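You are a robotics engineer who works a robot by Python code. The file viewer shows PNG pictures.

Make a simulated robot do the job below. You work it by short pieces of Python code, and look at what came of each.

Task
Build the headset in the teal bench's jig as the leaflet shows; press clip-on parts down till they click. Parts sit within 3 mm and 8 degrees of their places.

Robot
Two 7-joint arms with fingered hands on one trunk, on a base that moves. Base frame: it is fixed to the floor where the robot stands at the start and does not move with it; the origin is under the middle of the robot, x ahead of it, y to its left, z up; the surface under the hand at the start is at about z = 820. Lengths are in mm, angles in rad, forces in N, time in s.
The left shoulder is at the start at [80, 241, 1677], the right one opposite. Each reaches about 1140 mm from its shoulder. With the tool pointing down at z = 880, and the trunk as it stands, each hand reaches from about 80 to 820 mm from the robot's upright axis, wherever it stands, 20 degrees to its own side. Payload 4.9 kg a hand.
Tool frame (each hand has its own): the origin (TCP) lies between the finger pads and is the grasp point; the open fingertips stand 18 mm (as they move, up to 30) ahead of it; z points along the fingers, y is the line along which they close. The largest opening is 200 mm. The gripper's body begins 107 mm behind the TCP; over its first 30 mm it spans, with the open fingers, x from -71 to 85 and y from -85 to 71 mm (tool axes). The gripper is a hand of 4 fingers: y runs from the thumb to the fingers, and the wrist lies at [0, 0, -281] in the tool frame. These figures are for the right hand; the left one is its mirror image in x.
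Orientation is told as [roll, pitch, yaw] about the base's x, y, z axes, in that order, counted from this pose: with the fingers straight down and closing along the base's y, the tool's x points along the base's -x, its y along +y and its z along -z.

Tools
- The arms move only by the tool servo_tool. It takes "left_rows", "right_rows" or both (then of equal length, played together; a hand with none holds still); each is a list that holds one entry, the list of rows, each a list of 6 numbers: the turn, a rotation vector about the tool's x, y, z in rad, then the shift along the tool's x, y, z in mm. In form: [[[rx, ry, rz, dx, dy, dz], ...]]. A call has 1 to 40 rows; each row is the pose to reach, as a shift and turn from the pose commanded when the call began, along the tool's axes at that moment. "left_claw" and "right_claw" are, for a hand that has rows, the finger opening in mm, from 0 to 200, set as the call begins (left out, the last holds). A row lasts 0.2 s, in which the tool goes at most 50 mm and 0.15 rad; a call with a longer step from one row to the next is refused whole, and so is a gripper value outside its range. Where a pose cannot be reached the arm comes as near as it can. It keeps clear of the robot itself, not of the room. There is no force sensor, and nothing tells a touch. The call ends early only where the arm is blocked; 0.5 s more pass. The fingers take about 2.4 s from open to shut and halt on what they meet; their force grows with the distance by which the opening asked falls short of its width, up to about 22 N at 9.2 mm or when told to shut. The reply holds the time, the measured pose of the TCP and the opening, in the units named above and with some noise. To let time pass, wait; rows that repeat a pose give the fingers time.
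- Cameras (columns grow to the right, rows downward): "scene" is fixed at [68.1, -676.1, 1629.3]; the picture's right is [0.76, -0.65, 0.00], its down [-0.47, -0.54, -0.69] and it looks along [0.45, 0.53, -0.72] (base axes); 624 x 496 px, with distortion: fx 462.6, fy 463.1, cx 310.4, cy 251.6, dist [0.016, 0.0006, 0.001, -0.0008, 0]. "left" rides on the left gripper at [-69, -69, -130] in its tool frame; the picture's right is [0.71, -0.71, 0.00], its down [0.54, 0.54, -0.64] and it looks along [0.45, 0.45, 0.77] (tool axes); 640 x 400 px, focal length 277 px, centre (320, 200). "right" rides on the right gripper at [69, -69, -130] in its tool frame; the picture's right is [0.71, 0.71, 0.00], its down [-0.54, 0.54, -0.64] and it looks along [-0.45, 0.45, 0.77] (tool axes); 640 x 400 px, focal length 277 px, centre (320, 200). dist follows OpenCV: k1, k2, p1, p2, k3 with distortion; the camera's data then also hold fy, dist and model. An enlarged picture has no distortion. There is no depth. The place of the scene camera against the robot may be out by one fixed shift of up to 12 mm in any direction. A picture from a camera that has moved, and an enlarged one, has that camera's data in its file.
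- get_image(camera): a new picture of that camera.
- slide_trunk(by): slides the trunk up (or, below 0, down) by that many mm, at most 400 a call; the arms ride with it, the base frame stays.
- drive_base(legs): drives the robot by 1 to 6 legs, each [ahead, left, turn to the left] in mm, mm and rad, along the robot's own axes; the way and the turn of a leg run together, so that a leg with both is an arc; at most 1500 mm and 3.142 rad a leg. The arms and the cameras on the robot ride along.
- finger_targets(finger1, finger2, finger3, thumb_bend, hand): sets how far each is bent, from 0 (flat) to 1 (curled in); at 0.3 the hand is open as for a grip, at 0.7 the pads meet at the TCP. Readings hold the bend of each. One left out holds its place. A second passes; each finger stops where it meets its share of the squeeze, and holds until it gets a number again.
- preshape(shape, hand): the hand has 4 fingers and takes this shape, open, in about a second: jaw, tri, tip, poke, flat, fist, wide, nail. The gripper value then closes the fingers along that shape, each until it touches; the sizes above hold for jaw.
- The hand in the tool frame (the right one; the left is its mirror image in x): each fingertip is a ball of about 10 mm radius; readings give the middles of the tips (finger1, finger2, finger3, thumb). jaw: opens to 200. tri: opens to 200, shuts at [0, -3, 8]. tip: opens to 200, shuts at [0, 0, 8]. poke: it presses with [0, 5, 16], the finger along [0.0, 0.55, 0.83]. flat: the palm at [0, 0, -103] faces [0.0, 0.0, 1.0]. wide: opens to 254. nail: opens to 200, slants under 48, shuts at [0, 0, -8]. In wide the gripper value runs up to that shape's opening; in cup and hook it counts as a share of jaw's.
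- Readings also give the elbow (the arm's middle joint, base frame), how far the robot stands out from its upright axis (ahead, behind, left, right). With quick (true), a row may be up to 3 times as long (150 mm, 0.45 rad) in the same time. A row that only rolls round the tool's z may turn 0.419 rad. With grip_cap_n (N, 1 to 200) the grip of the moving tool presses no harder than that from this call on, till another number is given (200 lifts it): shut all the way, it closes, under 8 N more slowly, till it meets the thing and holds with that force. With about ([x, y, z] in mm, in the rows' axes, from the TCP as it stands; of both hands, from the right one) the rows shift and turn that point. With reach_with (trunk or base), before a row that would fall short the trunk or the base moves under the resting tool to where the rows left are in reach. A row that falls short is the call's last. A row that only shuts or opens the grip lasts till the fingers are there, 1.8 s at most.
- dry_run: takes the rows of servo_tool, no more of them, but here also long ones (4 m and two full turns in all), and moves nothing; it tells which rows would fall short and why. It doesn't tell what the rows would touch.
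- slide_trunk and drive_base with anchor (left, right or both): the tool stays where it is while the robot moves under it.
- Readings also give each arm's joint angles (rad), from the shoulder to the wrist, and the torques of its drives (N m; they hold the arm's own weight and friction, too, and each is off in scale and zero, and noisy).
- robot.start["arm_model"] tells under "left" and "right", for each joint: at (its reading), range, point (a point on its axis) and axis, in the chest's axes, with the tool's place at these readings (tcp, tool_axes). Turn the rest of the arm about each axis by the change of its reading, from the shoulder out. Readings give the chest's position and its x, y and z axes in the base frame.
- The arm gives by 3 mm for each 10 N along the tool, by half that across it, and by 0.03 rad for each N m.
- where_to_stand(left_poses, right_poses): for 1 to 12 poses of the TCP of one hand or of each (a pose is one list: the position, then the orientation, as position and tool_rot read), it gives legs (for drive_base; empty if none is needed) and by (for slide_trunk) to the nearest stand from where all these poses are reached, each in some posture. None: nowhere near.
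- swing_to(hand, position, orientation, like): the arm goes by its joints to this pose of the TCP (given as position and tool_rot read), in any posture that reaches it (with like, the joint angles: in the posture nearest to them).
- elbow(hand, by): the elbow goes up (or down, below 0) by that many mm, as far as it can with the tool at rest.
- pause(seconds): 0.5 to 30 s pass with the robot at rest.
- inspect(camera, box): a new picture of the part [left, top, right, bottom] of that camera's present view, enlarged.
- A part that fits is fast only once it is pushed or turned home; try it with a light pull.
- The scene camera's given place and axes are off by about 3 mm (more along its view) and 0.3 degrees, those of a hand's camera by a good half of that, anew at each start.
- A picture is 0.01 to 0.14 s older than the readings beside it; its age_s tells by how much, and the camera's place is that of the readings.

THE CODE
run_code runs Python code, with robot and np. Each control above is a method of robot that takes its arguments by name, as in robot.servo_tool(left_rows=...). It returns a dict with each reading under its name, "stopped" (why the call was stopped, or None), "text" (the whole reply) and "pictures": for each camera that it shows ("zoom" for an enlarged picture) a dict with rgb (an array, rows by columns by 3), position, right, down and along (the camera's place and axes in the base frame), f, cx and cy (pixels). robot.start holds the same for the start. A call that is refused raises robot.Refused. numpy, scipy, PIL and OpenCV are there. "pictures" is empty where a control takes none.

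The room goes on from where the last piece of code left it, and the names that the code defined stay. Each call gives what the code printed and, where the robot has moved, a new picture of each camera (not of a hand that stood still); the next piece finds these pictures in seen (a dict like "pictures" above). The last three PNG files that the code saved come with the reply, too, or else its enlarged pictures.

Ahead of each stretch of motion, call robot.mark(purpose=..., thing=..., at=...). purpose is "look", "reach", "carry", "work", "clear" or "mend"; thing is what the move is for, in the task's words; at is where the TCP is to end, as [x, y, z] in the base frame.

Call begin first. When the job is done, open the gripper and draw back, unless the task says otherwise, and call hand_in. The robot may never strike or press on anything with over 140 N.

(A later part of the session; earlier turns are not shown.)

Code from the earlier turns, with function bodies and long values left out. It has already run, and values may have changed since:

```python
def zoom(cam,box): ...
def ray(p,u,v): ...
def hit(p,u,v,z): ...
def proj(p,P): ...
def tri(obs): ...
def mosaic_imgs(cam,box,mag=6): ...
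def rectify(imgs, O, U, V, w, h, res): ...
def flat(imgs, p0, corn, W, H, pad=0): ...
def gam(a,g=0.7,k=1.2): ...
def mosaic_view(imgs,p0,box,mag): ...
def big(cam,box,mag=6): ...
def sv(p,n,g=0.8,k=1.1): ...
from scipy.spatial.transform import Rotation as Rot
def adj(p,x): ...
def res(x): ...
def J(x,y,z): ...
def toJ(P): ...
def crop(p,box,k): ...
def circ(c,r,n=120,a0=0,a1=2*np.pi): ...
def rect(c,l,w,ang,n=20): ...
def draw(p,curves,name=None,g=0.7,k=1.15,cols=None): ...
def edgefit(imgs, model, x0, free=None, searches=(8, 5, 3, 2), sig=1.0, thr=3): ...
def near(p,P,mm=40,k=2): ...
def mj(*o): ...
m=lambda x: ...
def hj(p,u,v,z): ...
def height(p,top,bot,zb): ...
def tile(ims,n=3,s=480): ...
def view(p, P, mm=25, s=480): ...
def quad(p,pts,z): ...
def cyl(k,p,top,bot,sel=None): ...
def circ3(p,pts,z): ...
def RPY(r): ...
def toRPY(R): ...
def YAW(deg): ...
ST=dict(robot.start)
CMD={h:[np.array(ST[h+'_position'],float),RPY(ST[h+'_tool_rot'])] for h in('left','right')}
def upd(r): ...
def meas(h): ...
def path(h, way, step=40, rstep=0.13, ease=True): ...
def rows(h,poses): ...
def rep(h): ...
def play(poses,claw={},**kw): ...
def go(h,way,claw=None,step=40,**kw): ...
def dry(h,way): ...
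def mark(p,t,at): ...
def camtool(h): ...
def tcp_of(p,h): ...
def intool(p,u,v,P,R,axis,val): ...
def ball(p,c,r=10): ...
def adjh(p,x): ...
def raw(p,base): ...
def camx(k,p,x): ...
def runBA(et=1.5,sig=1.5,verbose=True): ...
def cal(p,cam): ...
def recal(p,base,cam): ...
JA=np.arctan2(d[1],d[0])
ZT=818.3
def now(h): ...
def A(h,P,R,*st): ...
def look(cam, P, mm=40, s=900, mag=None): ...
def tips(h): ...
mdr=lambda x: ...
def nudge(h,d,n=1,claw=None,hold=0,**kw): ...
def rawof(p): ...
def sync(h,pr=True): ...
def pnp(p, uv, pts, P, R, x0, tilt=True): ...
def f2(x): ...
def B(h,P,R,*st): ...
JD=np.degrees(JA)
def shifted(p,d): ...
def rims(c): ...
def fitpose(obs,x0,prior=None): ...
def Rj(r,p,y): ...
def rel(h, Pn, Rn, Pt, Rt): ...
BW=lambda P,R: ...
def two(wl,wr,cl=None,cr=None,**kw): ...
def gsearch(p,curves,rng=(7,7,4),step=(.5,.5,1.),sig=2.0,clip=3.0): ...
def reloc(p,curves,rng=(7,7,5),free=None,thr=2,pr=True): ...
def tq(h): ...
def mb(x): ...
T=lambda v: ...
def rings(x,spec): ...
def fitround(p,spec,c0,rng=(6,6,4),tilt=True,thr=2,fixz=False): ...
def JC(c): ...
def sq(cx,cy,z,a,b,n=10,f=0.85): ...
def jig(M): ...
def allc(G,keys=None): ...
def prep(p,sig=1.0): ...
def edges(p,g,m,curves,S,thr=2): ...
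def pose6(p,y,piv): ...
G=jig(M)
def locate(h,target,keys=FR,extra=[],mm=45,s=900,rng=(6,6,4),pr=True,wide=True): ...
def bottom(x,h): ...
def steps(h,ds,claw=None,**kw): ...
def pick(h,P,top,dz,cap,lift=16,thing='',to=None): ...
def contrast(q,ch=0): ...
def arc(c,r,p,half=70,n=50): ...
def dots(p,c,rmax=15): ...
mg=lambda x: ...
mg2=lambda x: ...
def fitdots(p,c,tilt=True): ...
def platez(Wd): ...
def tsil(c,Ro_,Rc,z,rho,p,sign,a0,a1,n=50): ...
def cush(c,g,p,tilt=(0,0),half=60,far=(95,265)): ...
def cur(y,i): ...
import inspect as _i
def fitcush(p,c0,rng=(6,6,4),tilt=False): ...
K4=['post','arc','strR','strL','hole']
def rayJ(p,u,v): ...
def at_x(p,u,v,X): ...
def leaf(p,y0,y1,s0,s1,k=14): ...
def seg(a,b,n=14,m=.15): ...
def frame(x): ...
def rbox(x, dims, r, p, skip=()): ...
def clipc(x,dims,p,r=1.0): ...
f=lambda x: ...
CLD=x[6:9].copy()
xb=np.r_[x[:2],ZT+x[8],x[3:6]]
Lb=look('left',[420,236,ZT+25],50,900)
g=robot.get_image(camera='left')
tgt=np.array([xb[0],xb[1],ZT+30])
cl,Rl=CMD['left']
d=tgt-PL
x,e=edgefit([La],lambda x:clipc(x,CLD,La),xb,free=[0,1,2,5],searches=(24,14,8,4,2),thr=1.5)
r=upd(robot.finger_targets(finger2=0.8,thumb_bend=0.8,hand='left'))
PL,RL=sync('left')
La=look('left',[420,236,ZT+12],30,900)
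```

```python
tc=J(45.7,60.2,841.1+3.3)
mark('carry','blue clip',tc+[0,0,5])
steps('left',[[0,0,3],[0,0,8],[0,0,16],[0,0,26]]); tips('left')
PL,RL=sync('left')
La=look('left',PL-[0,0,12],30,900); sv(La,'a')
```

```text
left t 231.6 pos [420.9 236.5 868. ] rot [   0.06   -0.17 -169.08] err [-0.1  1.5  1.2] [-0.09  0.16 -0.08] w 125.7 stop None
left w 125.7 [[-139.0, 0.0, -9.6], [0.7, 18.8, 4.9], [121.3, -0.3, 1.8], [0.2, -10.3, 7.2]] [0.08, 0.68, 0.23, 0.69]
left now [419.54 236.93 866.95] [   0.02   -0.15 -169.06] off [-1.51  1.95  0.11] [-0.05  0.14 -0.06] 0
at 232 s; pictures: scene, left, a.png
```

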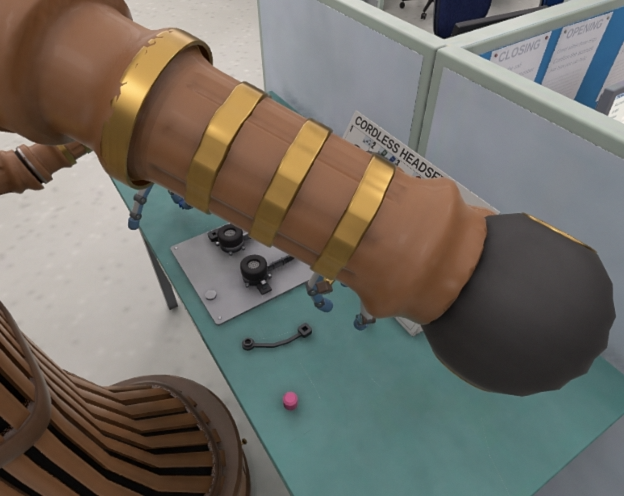

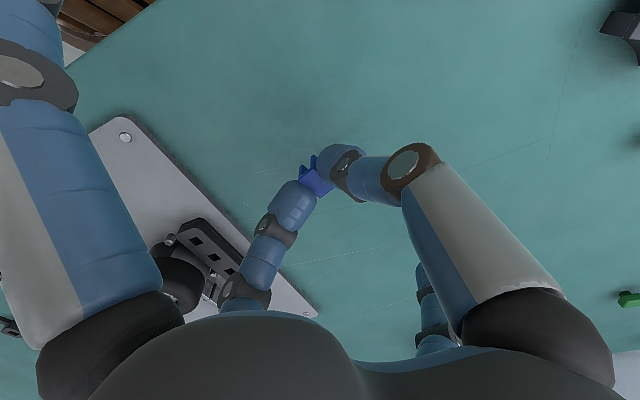

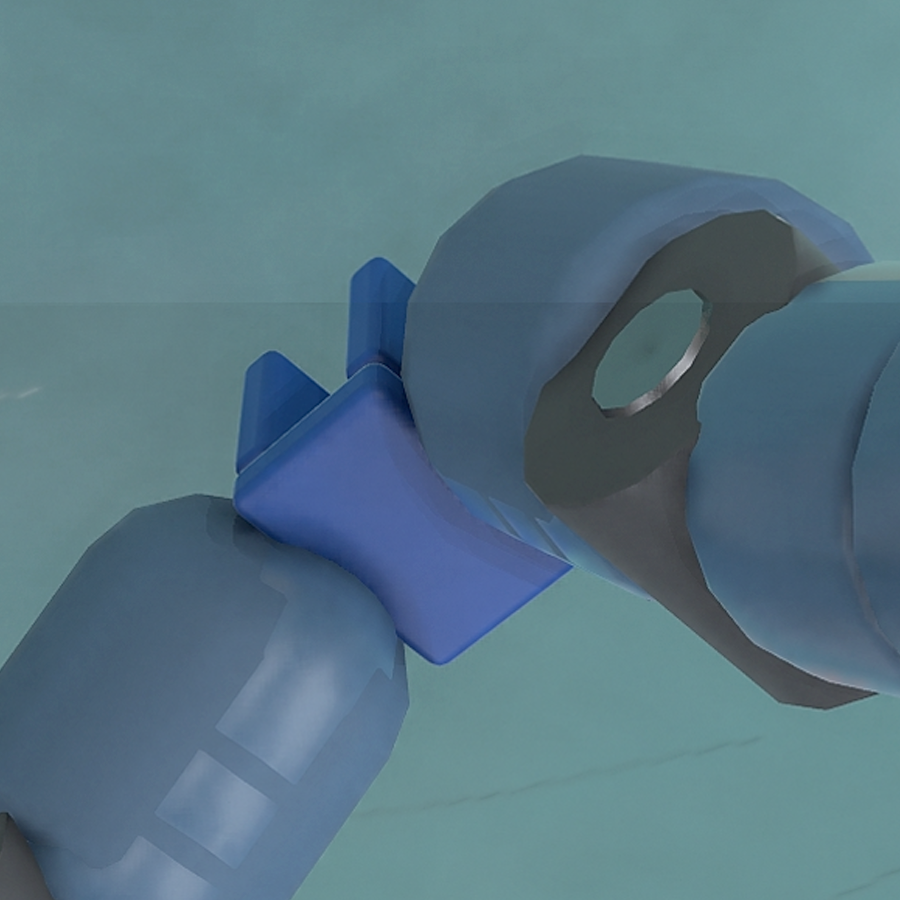

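```python
def part_edges(x,boxes,p,r=1.0):
    # boxes: list of (offset of top centre, dims); returns dict {(i,key):curve}
    c,Rb=frame(x); D={}
    for i,(o,dm) in enumerate(boxes):
        cs,nm=rbox(np.r_[c+Rb@np.array(o,float),x[3:6]],dm,r,p)
        for cc,k in zip(cs,nm): D[(i,)+k]=cc
    return D
def clipB(L_,W_,H_,tl,tb): return [((0,0,0),(L_,W_,tb)),((0,W_/2-tl/2,-tb),(L_,tl,H_-tb)),((0,-W_/2+tl/2,-tb),(L_,tl,H_-tb))]
SEL={(0,0,-1,1):(0,16),(0,1,1,1):(0,16),(0,1,-1,-1):(5,11),(1,0,1,-1):(0,16),(1,1,-1,-1):(0,16),(1,2,-1,-1):(0,6),(1,2,1,1):(0,8),(2,0,1,-1):(0,3),(2,1,-1,-1):(0,16),(2,2,-1,-1):(0,8)}
def clipm(x,g,p,sel=SEL):
    D=part_edges(x,clipB(*g),p); return [D[k][a:b] for k,(a,b) in sel.items() if k in D]
x0=np.r_[xb,*CLD,2.9,3.3]
d,s=gsearch(Lb,clipm(xb,x0[6:],Lb),(3,3,0)); x0[:3]+=d
x,e=edgefit([Lb],lambda x:clipm(x[:6],x[6:],Lb),x0,free=[0,1,2,5,9,10],searches=(4,3,2),thr=1.5); print(x.round(2),e)
CLG=x[6:].copy()
draw(view(Lb,x[:3]-[0,0,8],18,900),clipm(x[:6],x[6:],Lb),'a')
SELH={(0,0,-1,1):[(0,2)],(0,1,1,1):[(0,11)],(0,1,-1,-1):[(5,11)],(1,0,1,-1):[(0,2)],(1,1,-1,-1):[(0,16)],(1,2,-1,-1):[(0,7)],(2,0,1,-1):[(0,4)],(2,1,-1,-1):[(0,16)],(2,2,-1,-1):[(0,8)]}
def clipm2(x,p,sel):
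    D=part_edges(x,clipB(*CLG),p); return [D[k][a:b] for k,v in sel.items() if k in D for a,b in v]
x0=np.r_[PL+RL@[0,3.3,4],0,0,np.radians(10.4)]
d,s=gsearch(La,clipm2(x0,La,SELH),(4,4,3)); x0[:3]+=d
x,e=edgefit([La],lambda x:clipm2(x,La,SELH),x0,searches=(8,5,3,2),thr=1.5); print(x[:3].round(2),np.degrees(x[3:]).round(2),e, RL.T@(x[:3]-PL))
draw(La,clipm2(x,La,SELH),'b')
```

```text
Traceback (most recent call last):
  File "code125", line 14, in <module>
    x,e=edgefit([Lb],lambda x:clipm(x[:6],x[6:],Lb),x0,free=[0,1,2,5,9,10],searches=(4,3,2),thr=1.5); print(x.round(2),e)
        ~~~~~~~^^^^^^^^^^^^^^^^^^^^^^^^^^^^^^^^^^^^^^^^^^^^^^^^^^^^^^^^^^^^^^^^^^^^^^^^^^^^^^^^^^^^^
  File "code10", line 36, in edgefit
    r=least_squares(f,x[free],loss='cauchy',f_scale=max(.4,S/5)); x[free]=r.x
  File "code10", line 35, in f
    return np.concatenate([((proj(p,cs[ci])-e)*n).sum(1)[ok] for p,ci,ok,e,n in data])
                             ~~~~~~~~~~~~~~^~
ValueError: operands could not be broadcast together with shapes (16,2) (3,2)
at 232 s; pictures: none, as the robot has not moved
```

```python
def redge(c,Rb,o,dm,key,p,r=1.0,t0=0,t1=1,n=None):
    # silhouette line of one rounded edge of a box (top centre o in part axes)
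    ax,sa,sb=key; cam=Rb.T@(p['position']-c); hs=np.array(dm)/2; e=np.array(o,float)-[0,0,hs[2]]
    a,b=[k for k in range(3) if k!=ax]; e[a]+=sa*(hs[a]-r); e[b]+=sb*(hs[b]-r); d=cam-e
    nn=np.zeros(3); nn[a],nn[b]=-d[b],d[a]; nn/=np.linalg.norm(nn)
    if nn[a]*sa+nn[b]*sb<0: nn=-nn
    u=np.zeros(3); u[ax]=max(hs[ax]-r,.3); t=np.linspace(t0,t1,n or max(3,int((t1-t0)*2*hs[ax]/.8)))[:,None]
    return c+(e+nn*r-u+2*u*t)@Rb.T
def bmodel(x,boxes,sel,p,r=1.0):
    c,Rb=frame(x); return [redge(c,Rb,*boxes[i],k,p,r,t0,t1,n) for i,k,t0,t1,n in sel]
SEL=[(0,(0,-1,1),0,1,16),(0,(1,1,1),0,1,14),(0,(1,-1,-1),.3,.7,6),(1,(0,1,-1),0,1,16),(1,(1,-1,-1),0,1,3),(1,(2,-1,-1),.1,.9,8),(1,(2,1,1),0,1,8),(2,(0,1,-1),0,.15,3),(2,(1,-1,-1),0,1,3),(2,(2,-1,-1),0,1,8)]
x0=np.r_[xb,*CLD,2.9,3.3]
d,s=gsearch(Lb,bmodel(xb,clipB(*x0[6:]),SEL,Lb),(3,3,0)); x0[:3]+=d
x,e=edgefit([Lb],lambda x:bmodel(x[:6],clipB(*x[6:]),SEL,Lb),x0,free=[0,1,2,5,9,10],searches=(4,3,2),thr=1.5); print(x.round(2),e)
CLG=x[6:].copy()
draw(view(Lb,x[:3]-[0,0,8],18,900),bmodel(x[:6],clipB(*CLG),SEL,Lb),'a')
SELH=[(0,(0,-1,1),0,.12,3),(0,(0,-1,1),.87,1,3),(0,(1,1,1),0,.85,14),(0,(1,-1,-1),.3,.7,6),(1,(0,1,-1),0,.1,3),(1,(1,-1,-1),0,1,3),(1,(2,-1,-1),.1,.9,8),(2,(0,1,-1),0,.18,4),(2,(1,-1,-1),0,1,3),(2,(2,-1,-1),0,1,8)]
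def fitb(p,x0,boxes,sel,rng=(4,4,3),free=None,r=1.0,searches=(8,5,3,2)):
    x0=np.array(x0,float); f=lambda x:bmodel(x,boxes,sel,p,r)
    if rng is not None: d,s=gsearch(p,f(x0),rng); x0[:3]+=d
    x,e=edgefit([p],f,x0,free=free,searches=searches,thr=1.5); print('fit',x[:3].round(2),np.degrees(x[3:]).round(2),e); return x,f(x)
x,cs=fitb(La,np.r_[PL+RL@[0,3.3,4],0,0,np.radians(10.4)],clipB(*CLG),SELH); print(RL.T@(x[:3]-PL))
draw(La,cs,'b')
```

```text
[419.32 236.1  837.34   0.     0.     0.18  19.76  13.79  16.8    3.36   3.83] (0.02, 85, 85)
fit [420.   233.39 861.31] [-0.92 -0.2  10.34] (0.13, 53, 54)
[-0.203  3.563  5.638]
at 232 s; pictures: a.png, b.png
```

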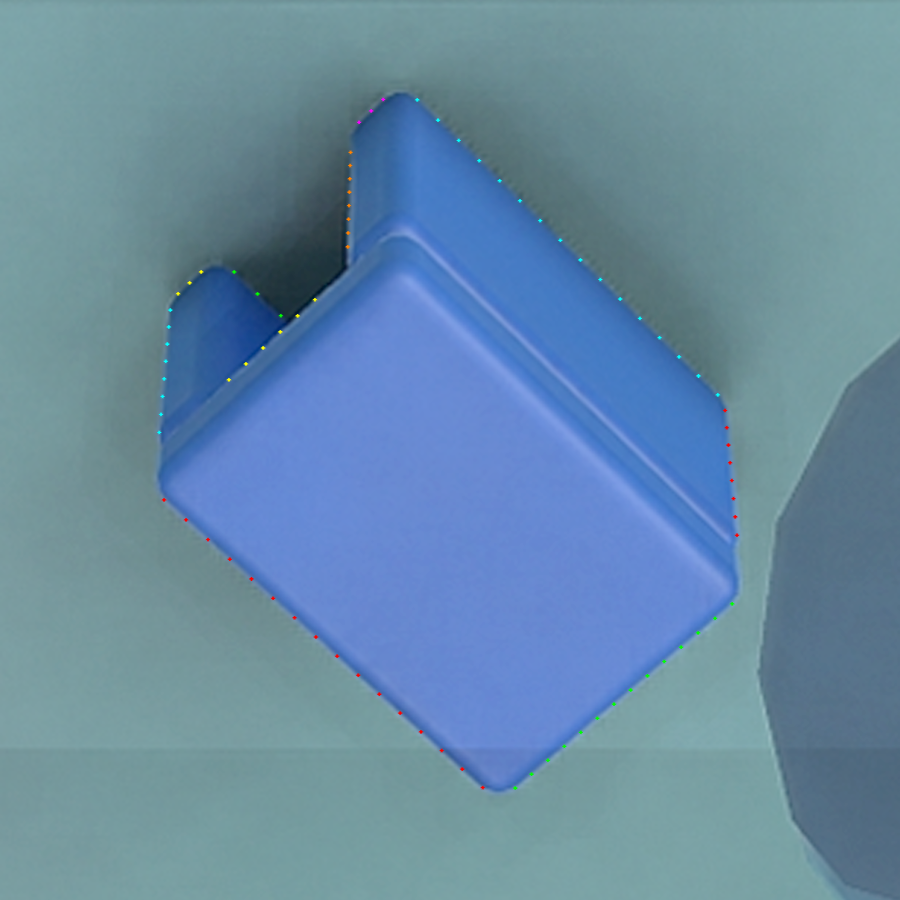

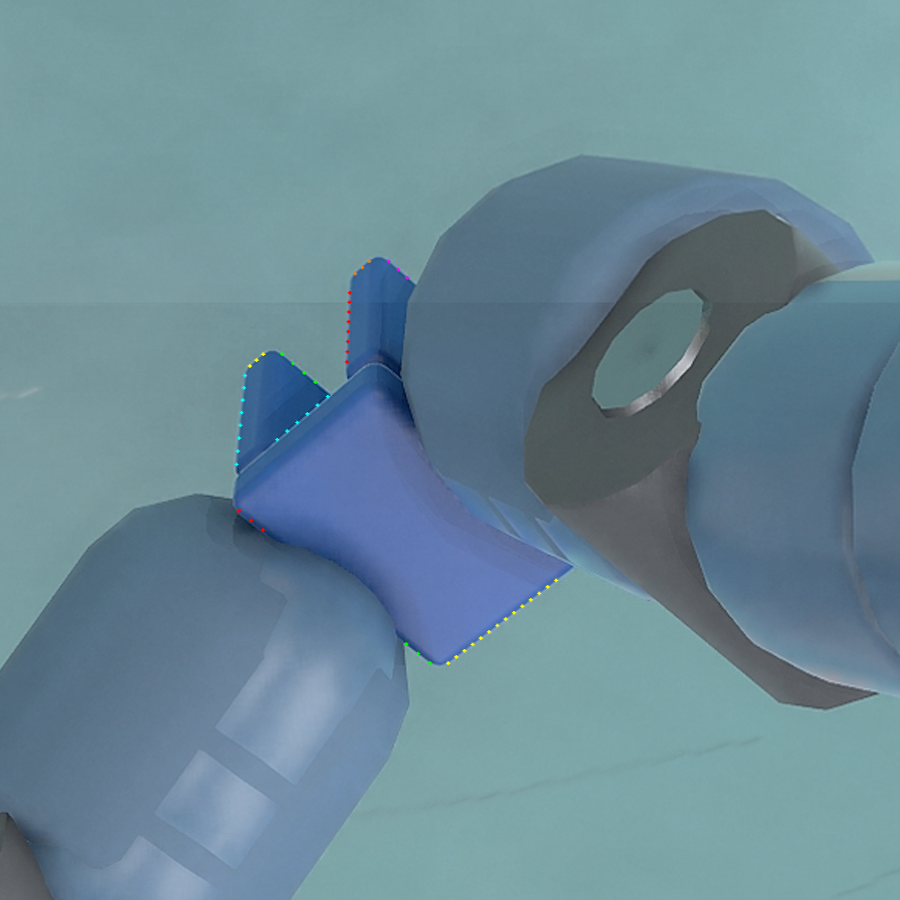

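```python
offC=RL.T@(x[:3]-PL); RC=RL.T@frame(x)[1]; print(offC)
Rl=Rj(0,0,-179.4)
tH=J(45.7,60.2,841.1+16.8+4)-Rl@offC
go('left',[B('left',[450,185,888],YAW(-176)),B('left',tH+[-4,22,16],Rl),B('left',tH,Rl,10)]); tips('left')
C,Pn,Rn,Wd=locate('left',J(45.7,60.2,848),keys=K4,mm=32,rng=(3,3,3))
x,cs=fitb(C,np.r_[Pn+Rn@offC,Rot.from_matrix(Rn@RC).as_euler('xyz')],clipB(*CLG),SELH,rng=(2,2,2)); print(toJ(x[:3]),np.degrees(x[5])-JD,'pred',toJ(Pn+Rn@offC))
draw(C,cs+allc(G,['strL','arc']),'a'); sv(C,'b',0.6); draw(Wd,allc(G,K4),'c')
```

```text
[-0.203  3.563  5.638]
left t 234.0 pos [506.1  46.3 868.5] rot [  0.    -0.06 172.86] err [-0.  -0.2  0.1] [0.01 0.06 0.32] w 125.7 stop None
left w 125.7 [[-139.0, 0.0, -9.6], [-0.6, 19.1, 5.6], [121.3, -0.3, 1.8], [0.2, -10.3, 7.2]] [0.08, 0.68, 0.23, 0.69]
locate [-1.62 -0.33 -0.68] [ 0.13 -0.05  0.41] close 21/29 wide 204/215 true-cmd [-1.12  0.49 -0.5 ]
fit [504.48  43.33 862.03] [-1.12 -0.39 -7.55] (0.19, 52, 55)
[ 45.995  59.423 862.031] 0.502055025549792 pred [ 45.888  59.57  862.246]
at 234 s; pictures: scene, left, a.png, b.png, c.png
```

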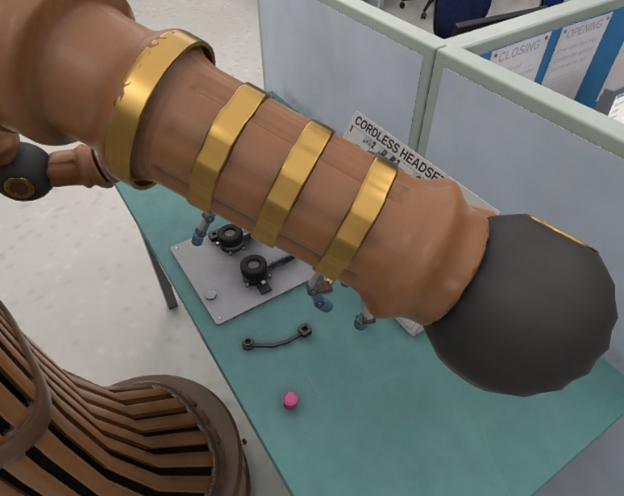

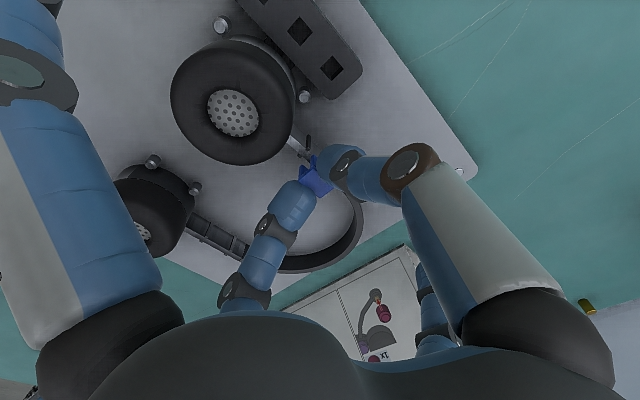

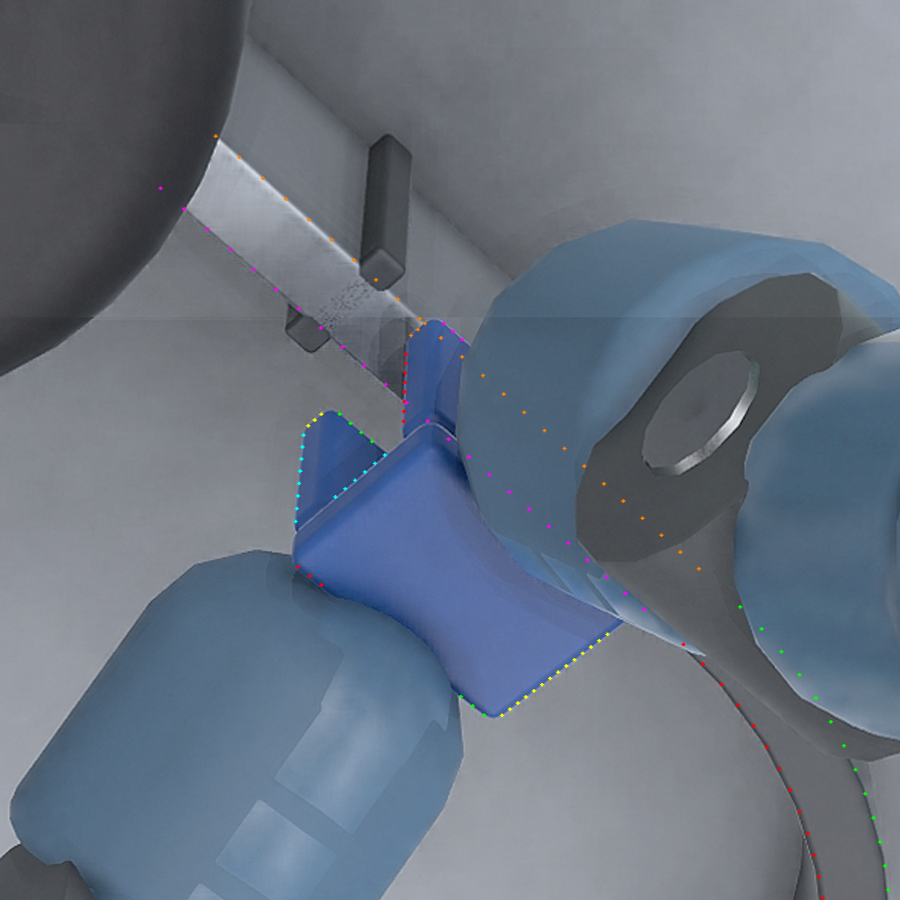

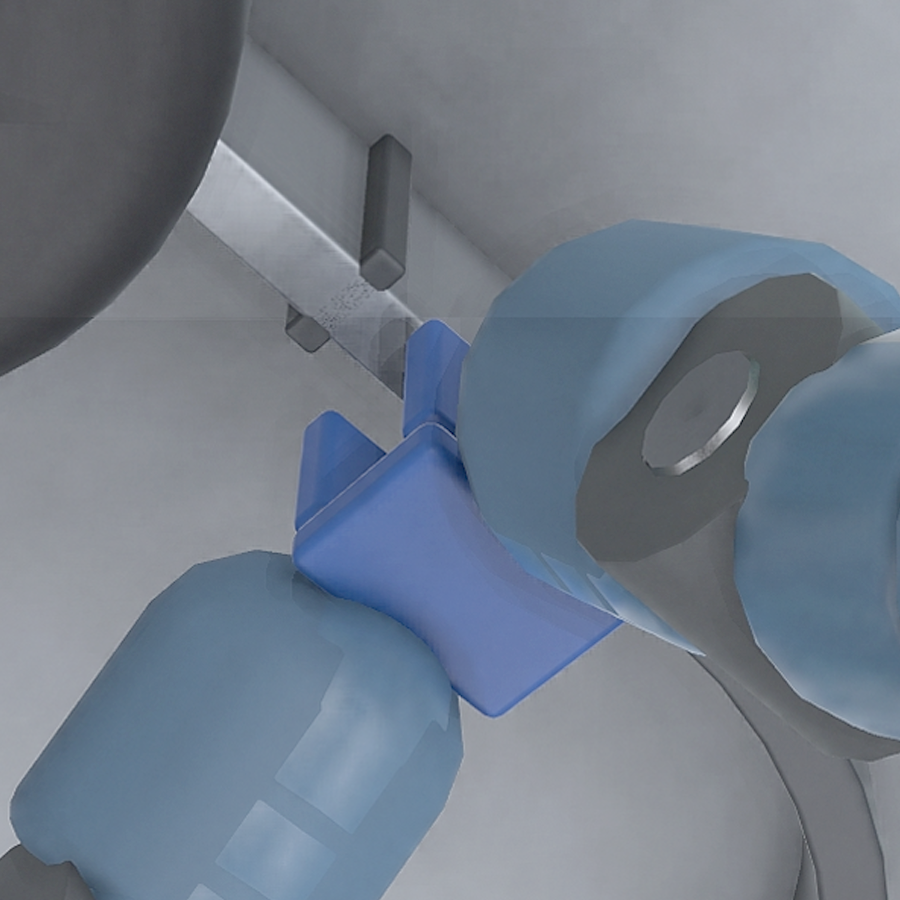

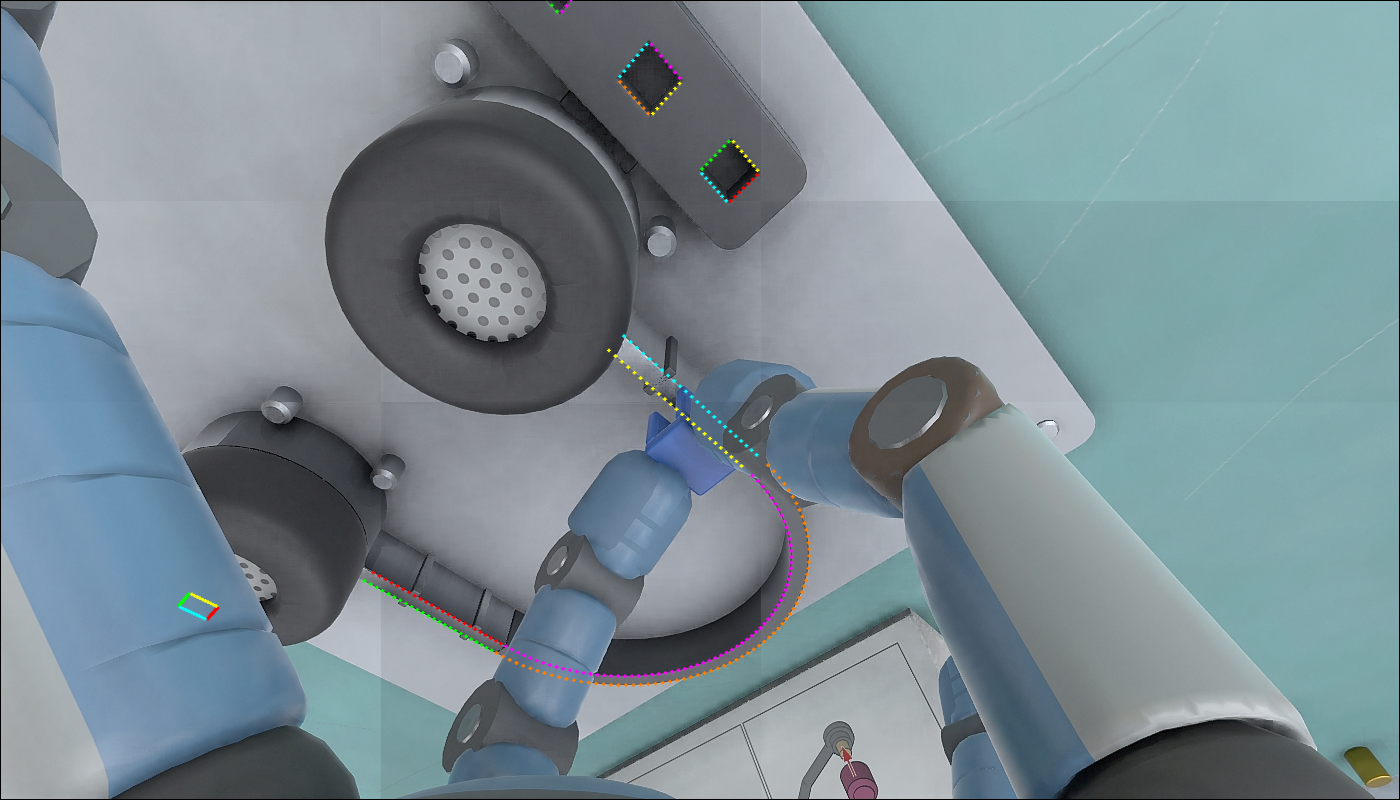

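```python
for uv in [(384,248),(406,268),(384,291),(360,271),(286,332),(310,353),(331,336),(389,134),(411,152)]:
    print(uv,toJ(hit(C,*uv,841.1)).round(2), toJ(hit(C,*uv,824.5)).round(2))
print([toJ(c[0]).round(2) for c in G['strL']])
C2_=look('left',J(45.7,-60.2,835),35,900); 
y_=None
draw(C2_,allc(G,['strR']),'a',0.55)
```

```text
(384, 248) [ 31.84  65.13 841.1 ] [ 37.92  58.2  824.5 ]
(406, 268) [ 34.01  65.12 841.1 ] [ 40.32  58.2  824.5 ]
(384, 291) [ 34.24  62.7  841.1 ] [ 40.57  55.52 824.5 ]
(360, 271) [ 31.95  62.62 841.1 ] [ 38.04  55.43 824.5 ]
(286, 332) [ 31.74  55.27 841.1 ] [ 37.8  47.3 824.5]
(310, 353) [ 34.12  55.25 841.1 ] [ 40.44  47.28 824.5 ]
(331, 336) [ 34.19  57.36 841.1 ] [ 40.52  49.61 824.5 ]
(389, 134) [ 25.99  71.52 841.1 ] [ 31.45  65.27 824.5 ]
(411, 152) [ 27.96  71.66 841.1 ] [ 33.63  65.42 824.5 ]
[array([ 18.  ,  57.32, 841.11]), array([ 18.  ,  62.95, 841.11])]
at 234 s; pictures: a.png
```

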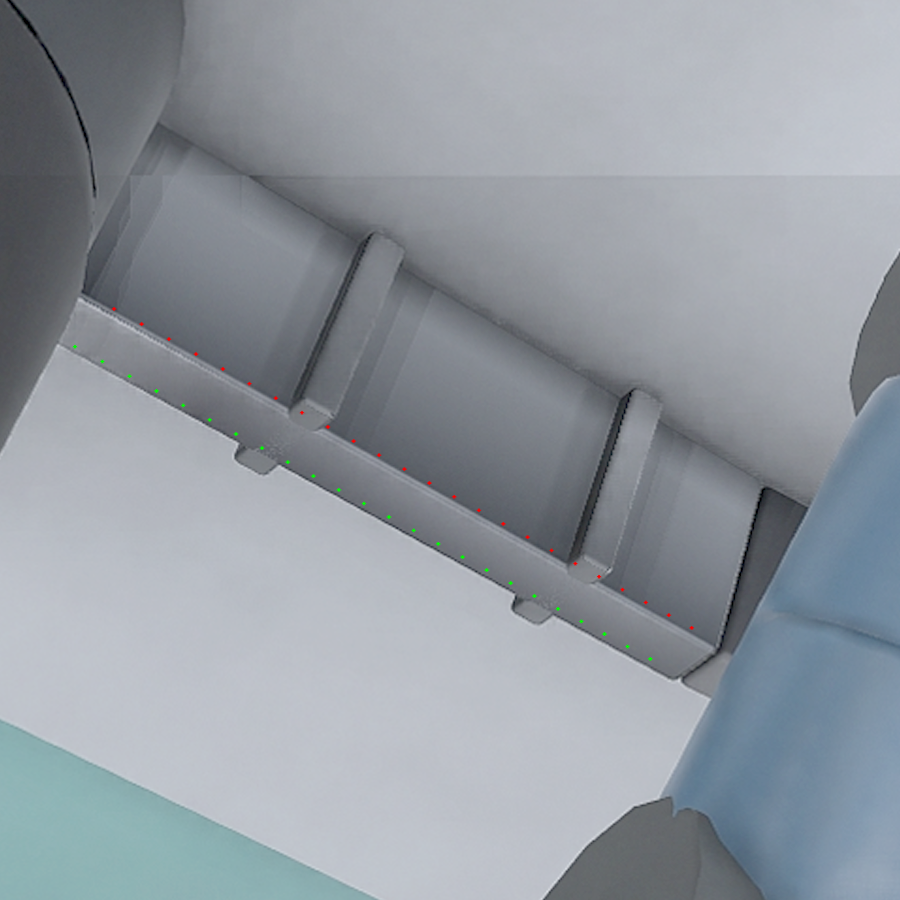

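```python
for uv in [(300,398),(337,417),(235,458),(268,476),(579,553),(613,571),(511,608),(541,626),(720,650),(678,680)]:
    print(uv,toJ(hit(C2_,*uv,841.1)).round(2))
```

```text
(300, 398) [ 32.27 -56.07 841.1 ]
(337, 417) [ 35.28 -55.92 841.1 ]
(235, 458) [ 32.39 -65.43 841.1 ]
(268, 476) [ 35.18 -65.46 841.1 ]
(579, 553) [ 56.61 -56.1  841.1 ]
(613, 571) [ 59.67 -56.01 841.1 ]
(511, 608) [ 56.68 -65.57 841.1 ]
(541, 626) [ 59.58 -65.77 841.1 ]
(720, 650) [ 71.21 -58.05 841.1 ]
(678, 680) [ 71.12 -63.64 841.1 ]
at 234 s; pictures: none, as the robot has not moved
```

```python
def JV(x,y,z=0): return np.array([x*np.cos(JA)-y*np.sin(JA),x*np.sin(JA)+y*np.cos(JA),z])
d=JV(-0.65,0.6)
steps('left',[d+[0,0,-2],d+[0,0,-3.5],d+[0,0,-5],d+[0,0,-6.5]]); tips('left')
def clipstate(h,y,keys=K4,nm='a',rng=(3,3,3)):
    C,Pn,Rn,Wd=locate(h,J(45.2,y,845),keys=keys,mm=32,rng=rng)
    x,cs=fitb(C,np.r_[Pn+Rn@offC,Rot.from_matrix(Rn@RC).as_euler('xyz')],clipB(*CLG),SELH,rng=(2,2,2)); print(toJ(x[:3]).round(2),round(np.degrees(x[5])-JD,2),'pred',toJ(Pn+Rn@offC).round(2))
    draw(C,cs+allc(G,['strL','strR','arc']),nm,0.6); return C,x
C,x=clipstate('left',60.2)
```

```text
left t 234.9 pos [504.3  48.3 863.2] rot [  0.    -0.06 172.86] err [-1.3  1.1  1.3] [0.01 0.06 0.32] w 125.7 stop None
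left w 125.7 [[-139.0, 0.0, -9.6], [-0.6, 19.1, 5.6], [121.3, -0.3, 1.8], [0.2, -10.3, 7.2]] [0.08, 0.68, 0.23, 0.69]
locate [-1.39  0.2   0.69] [ 0.14 -0.16  0.34] close 34/40 wide 219/234 true-cmd [-1.19  1.16 -0.39]
fit [503.85  44.46 855.48] [-0.47  0.63 -7.5 ] (0.1, 54, 55)
[ 45.22  60.45 855.48] 0.56 pred [ 45.08  60.82 855.85]
at 235 s; pictures: scene, left, a.png
```

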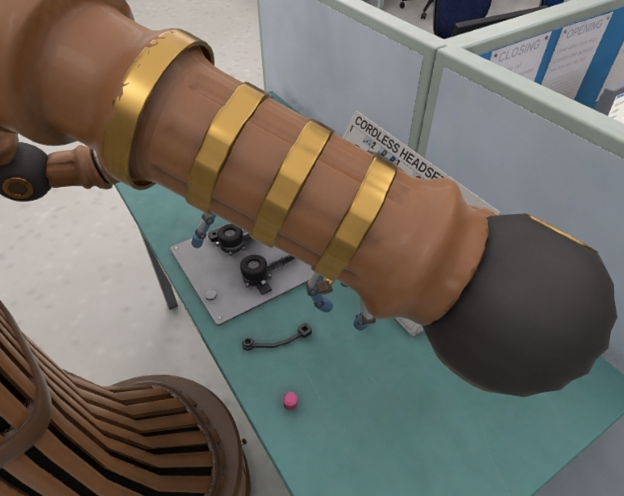

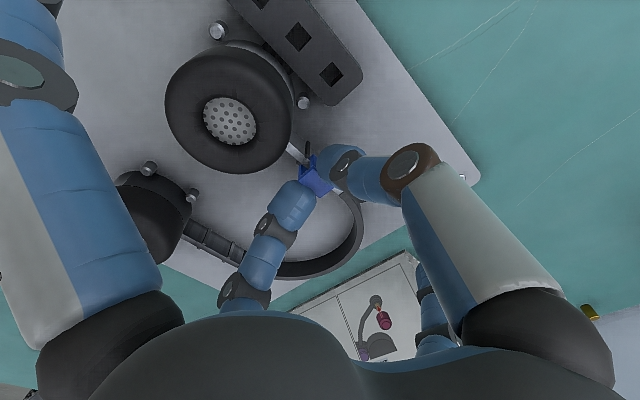

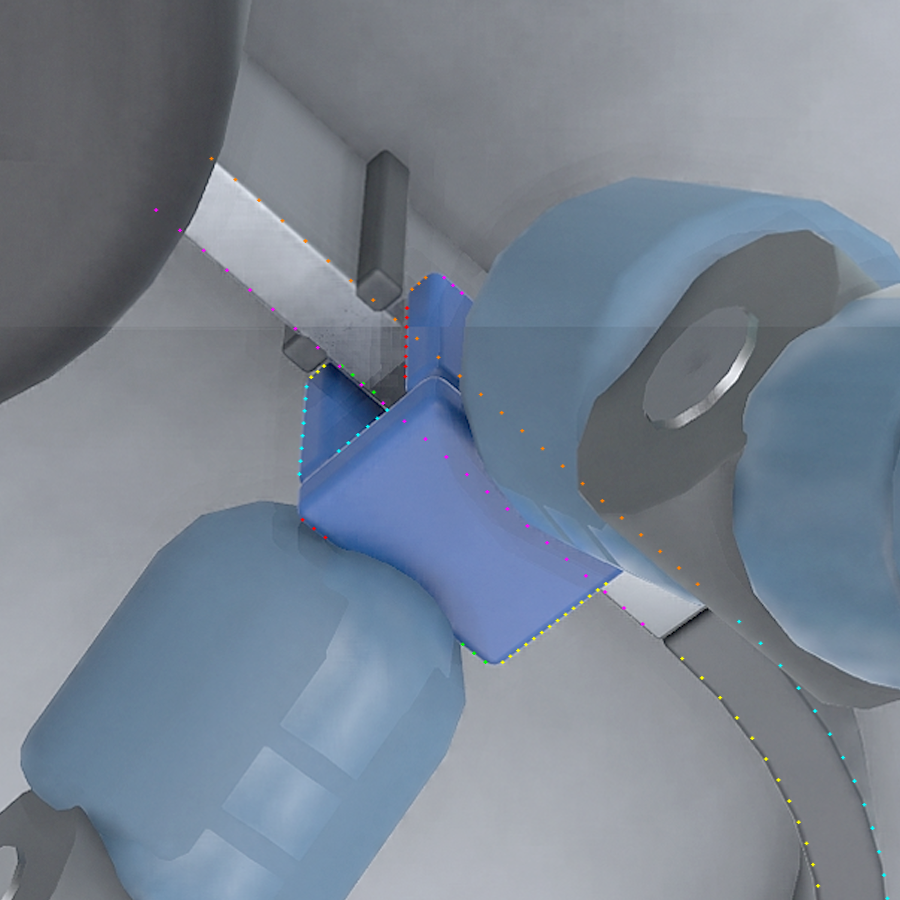

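```python
mark('work','blue clip',J(45.2,63.7,850))
d=JV(0,-0.2)
steps('left',[d+[0,0,-z] for z in (3,6,9,11,13,15,16,16)]); tips('left')
C,x=clipstate('left',60.2)
```

```text
left t 236.6 pos [505.5  48.6 850.3] rot [  0.     0.06 172.86] err [-0.   1.6  4.4] [-0.01 -0.06  0.32] w 125.7 stop None
left w 125.7 [[-139.0, 0.0, -9.6], [-0.9, 19.2, 5.4], [121.3, -0.3, 1.8], [0.2, -10.3, 7.2]] [0.08, 0.68, 0.23, 0.69]
locate [-1.38  0.44 -0.39] [ 0.02 -0.03  0.51] close 40/47 wide 213/234 true-cmd [-0.84  1.72  2.75]
fit [502.88  45.18 847.28] [ 0.56  0.49 -7.51] (0.22, 43, 46)
[ 44.16  61.02 847.28] 0.55 pred [ 45.36  61.22 843.  ]
at 237 s; pictures: scene, left, a.png
```

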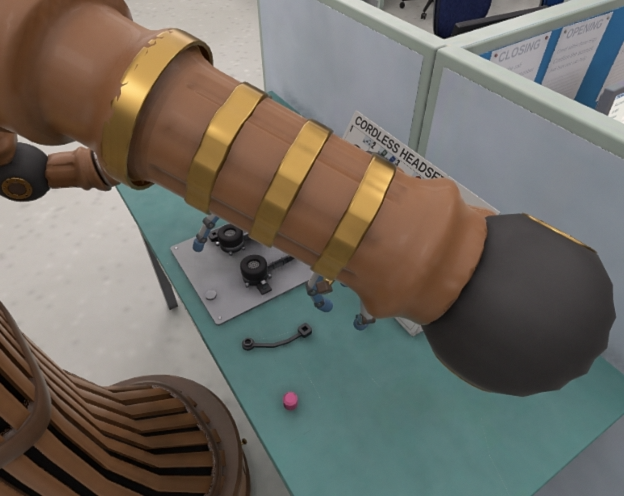

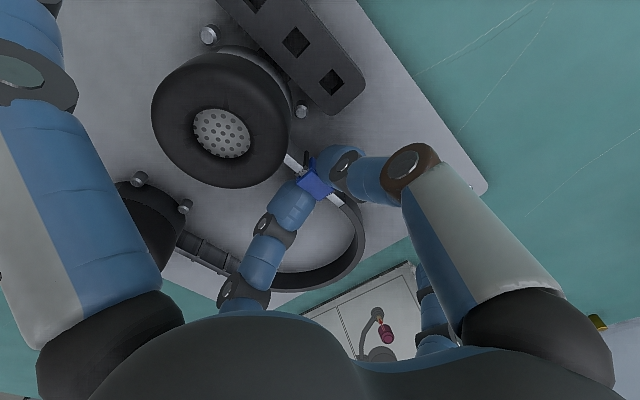

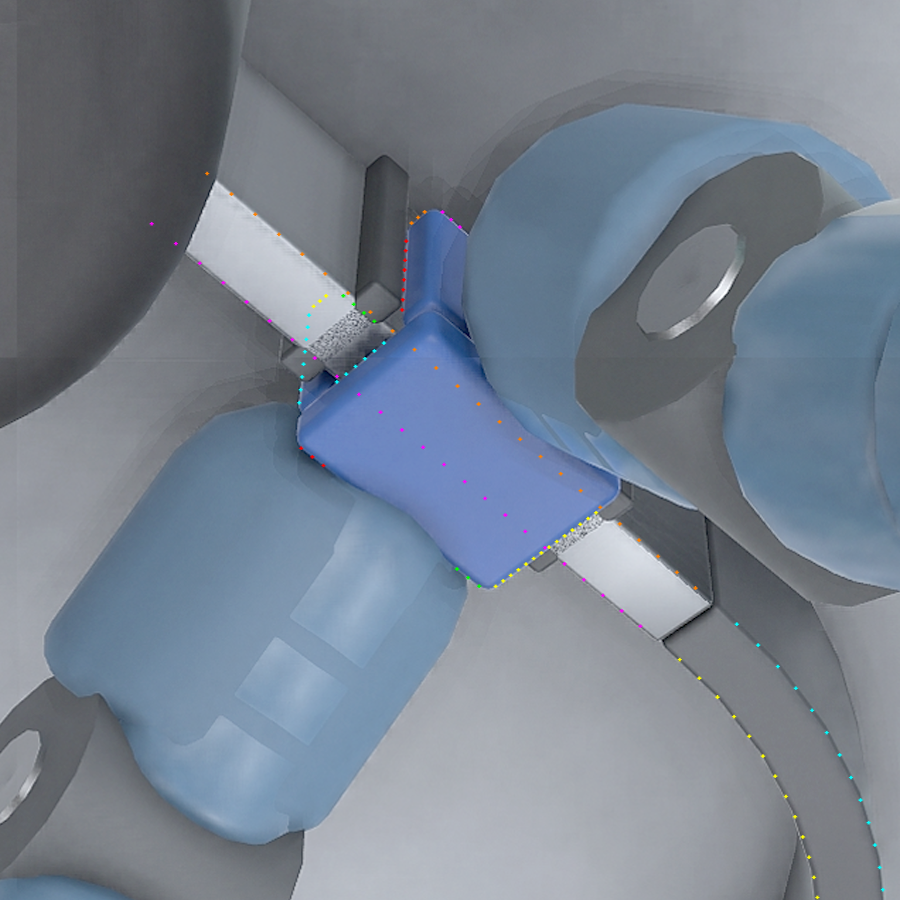

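```python
steps('left',[[0,0,-1.5],[0,0,-3],[0,0,-3]]); tips('left')
C,Pn,Rn,Wd=locate('left',J(45.2,60.2,845),keys=K4,mm=32,rng=(3,3,3))
dz=(Pn-CMD['left'][0])[2]+0.4; print('deflection',dz)
x,cs=fitb(C,np.r_[J(45.2,60.2,845.2),0,0,JA],clipB(*CLG),SELH[:7],rng=(1,1,0),free=[0,1,5]); print(toJ(x[:3]).round(2)); draw(C,cs,'b',0.6)
steps('left',[[0,0,dz*.5],[0,0,dz],[0,0,dz+2],[0,0,dz+4]]); tips('left')
C,Pn,Rn,Wd=locate('left',J(45.2,60.2,845),keys=K4,mm=32,rng=(3.6,3.6,6))
x,cs=fitb(C,np.r_[J(45.2,60.2,845.2),0,0,JA],clipB(*CLG),SELH[:7],rng=(3,3,0),free=[0,1,5]); print(toJ(x[:3]).round(2)); draw(C,cs+allc(G,['strL','arc']),'a',0.6)
```

```text
left t 237.5 pos [504.7  49.  846.8] rot [  0.11   0.06 172.86] err [-0.8  2.   3.9] [-0.12 -0.04  0.32] w 125.7 stop None
left w 125.7 [[-139.0, 0.0, -9.6], [-0.9, 19.2, 5.4], [121.3, -0.3, 1.8], [0.2, -10.3, 7.2]] [0.08, 0.68, 0.23, 0.69]
locate [-1.1   0.75 -0.24] [ 0.09 -0.05  0.5 ] close 37/46 wide 226/240 true-cmd [-0.76  1.63  3.57]
deflection 3.9714500614185453
fit [503.83  43.92 845.2 ] [ 0.    0.   -6.87] (0.38, 25, 36)
[ 45.28  59.91 845.2 ]
left t 238.5 pos [506.   47.3 851.6] rot [  0.    -0.06 172.86] err [0.5 0.3 0.7] [0.01 0.06 0.32] w 125.7 stop None
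left w 125.7 [[-139.0, 0.0, -9.6], [-0.6, 18.8, 6.1], [121.3, -0.3, 1.8], [0.2, -10.3, 7.2]] [0.08, 0.67, 0.23, 0.69]
locate [-1.33 -0.01 -2.42] [0.09 0.97 0.46] close 30/43 wide 213/236 true-cmd [-0.73  1.69 -2.87]
fit [503.81  43.83 845.2 ] [ 0.    0.   -6.97] (0.26, 25, 35)
[ 45.26  59.82 845.2 ]
at 239 s; pictures: scene, b.png, a.png
```

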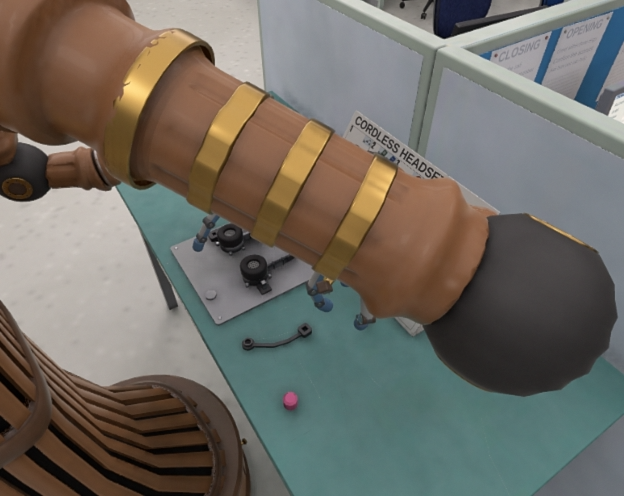

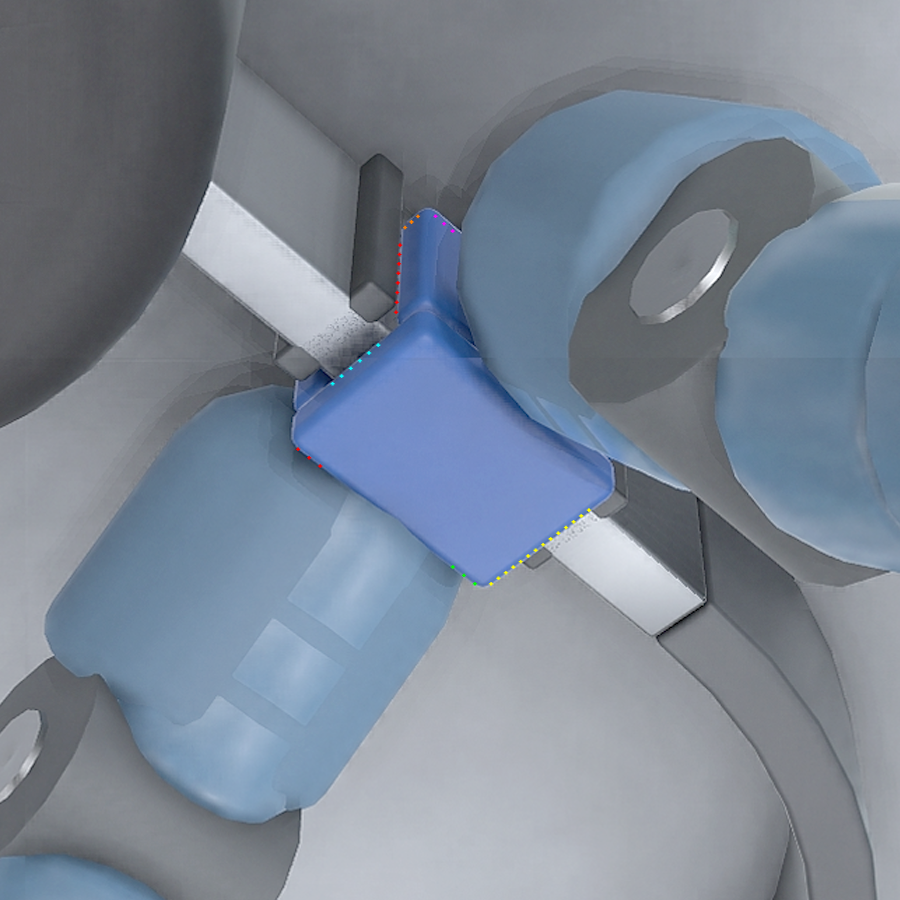

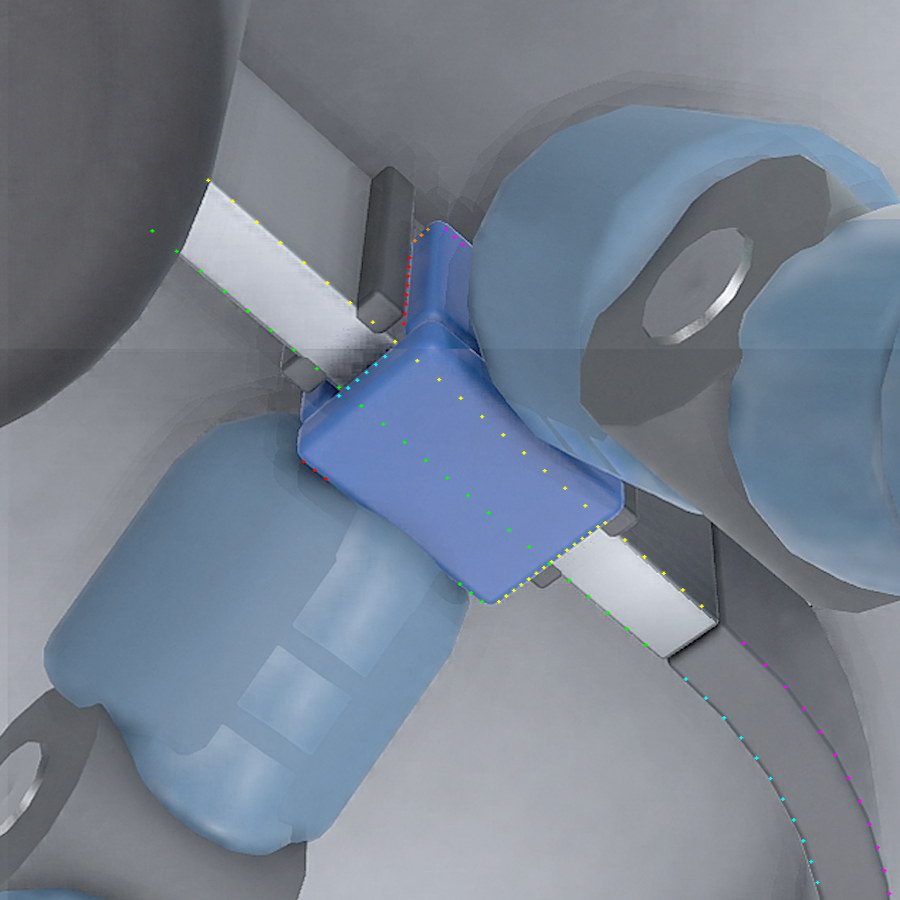

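```python
print(ST['left_joint angles'], ST["left joints allow a turn about the tool's z of"])
HP=np.array([458,424,ZT])
w=[B('left',[505,47,890],CMD['left'][1]),B('left',[458,424,885],YAW(-151)),B('left',[458,424,840],YAW(-151)),B('left',[490,230,900],YAW(-215)),B('left',J(127,0,880),Rj(0,0,-270)),B('left',J(127,0,848),Rj(0,0,-270))]
r=robot.dry_run(left_rows=rows('left',[(a[0],a[1]) for a in w])); print(r['text'])
```

```text
[-0.248, 0.017, -0.178, 1.735, 0.005, -1.747, -1.269] [1.745, -4.189]
every row is in reach
left fingertips at the last pose, as now bent (base frame): [[596.0, 111.0, 859.0], [558.0, -24.0, 844.0], [560.0, -146.0, 848.0], [587.0, -28.0, 843.0]]
at 239 s; pictures: scene
```

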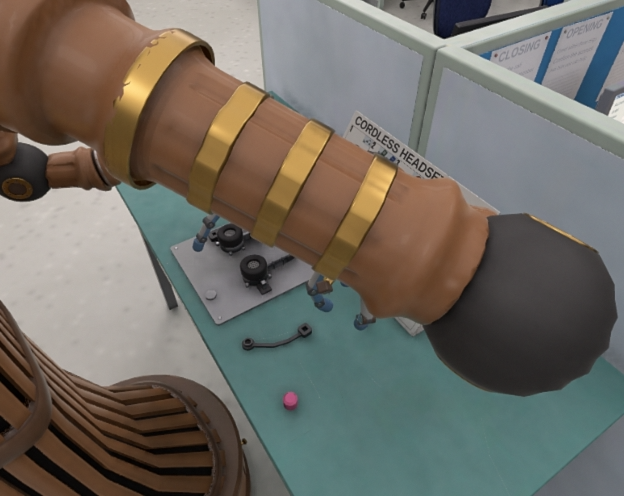

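```python
mark('clear','blue clip',[505,47,890])
steps('left',[[0,0,-1.5],[0,0,-2.8]])
upd(robot.finger_targets(finger2=0.615,thumb_bend=0.615,hand='left')); tips('left')
mark('reach','head pad',[458,424,840])
cl,Rl=CMD['left']
go('left',[(cl+[0,0,14],Rl,14),(cl+[0,8,42],Rl,28),B('left',[485,230,905],YAW(-170)),B('left',[460,410,882],YAW(-152)),B('left',[458,424,872],YAW(-151))]); tips('left')
PL,RL=sync('left')
La=look('left',[458,424,ZT+10],42,1000); sv(La,'a',0.55)
```

```text
left t 239.3 pos [504.9  48.7 849.1] rot [  0.    -0.06 172.86] err [-0.6  1.7  1. ] [0.01 0.06 0.32] w 125.7 stop None
left w 128.6 [[-139.0, 0.0, -9.6], [-0.1, 32.1, 8.5], [121.3, -0.3, 1.8], [0.3, -29.0, 8.7]] [0.08, 0.61, 0.23, 0.62]
left t 243.7 pos [458.9 425.  874.8] rot [   0.23    0.   -151.09] err [-0.3  2.1  2. ] [-0.2  -0.11 -0.09] w 128.9 stop None
left w 128.9 [[-139.0, 0.0, -9.6], [-0.1, 32.1, 8.5], [121.3, -0.3, 1.8], [-0.6, -32.6, 8.3]] [0.08, 0.61, 0.23, 0.61]
left now [458.26 425.22 872.02] [   0.13   -0.03 -151.07] off [-0.92  2.35 -0.82] [-0.13 -0.04 -0.07] 0
at 244 s; pictures: scene, left, a.png
```

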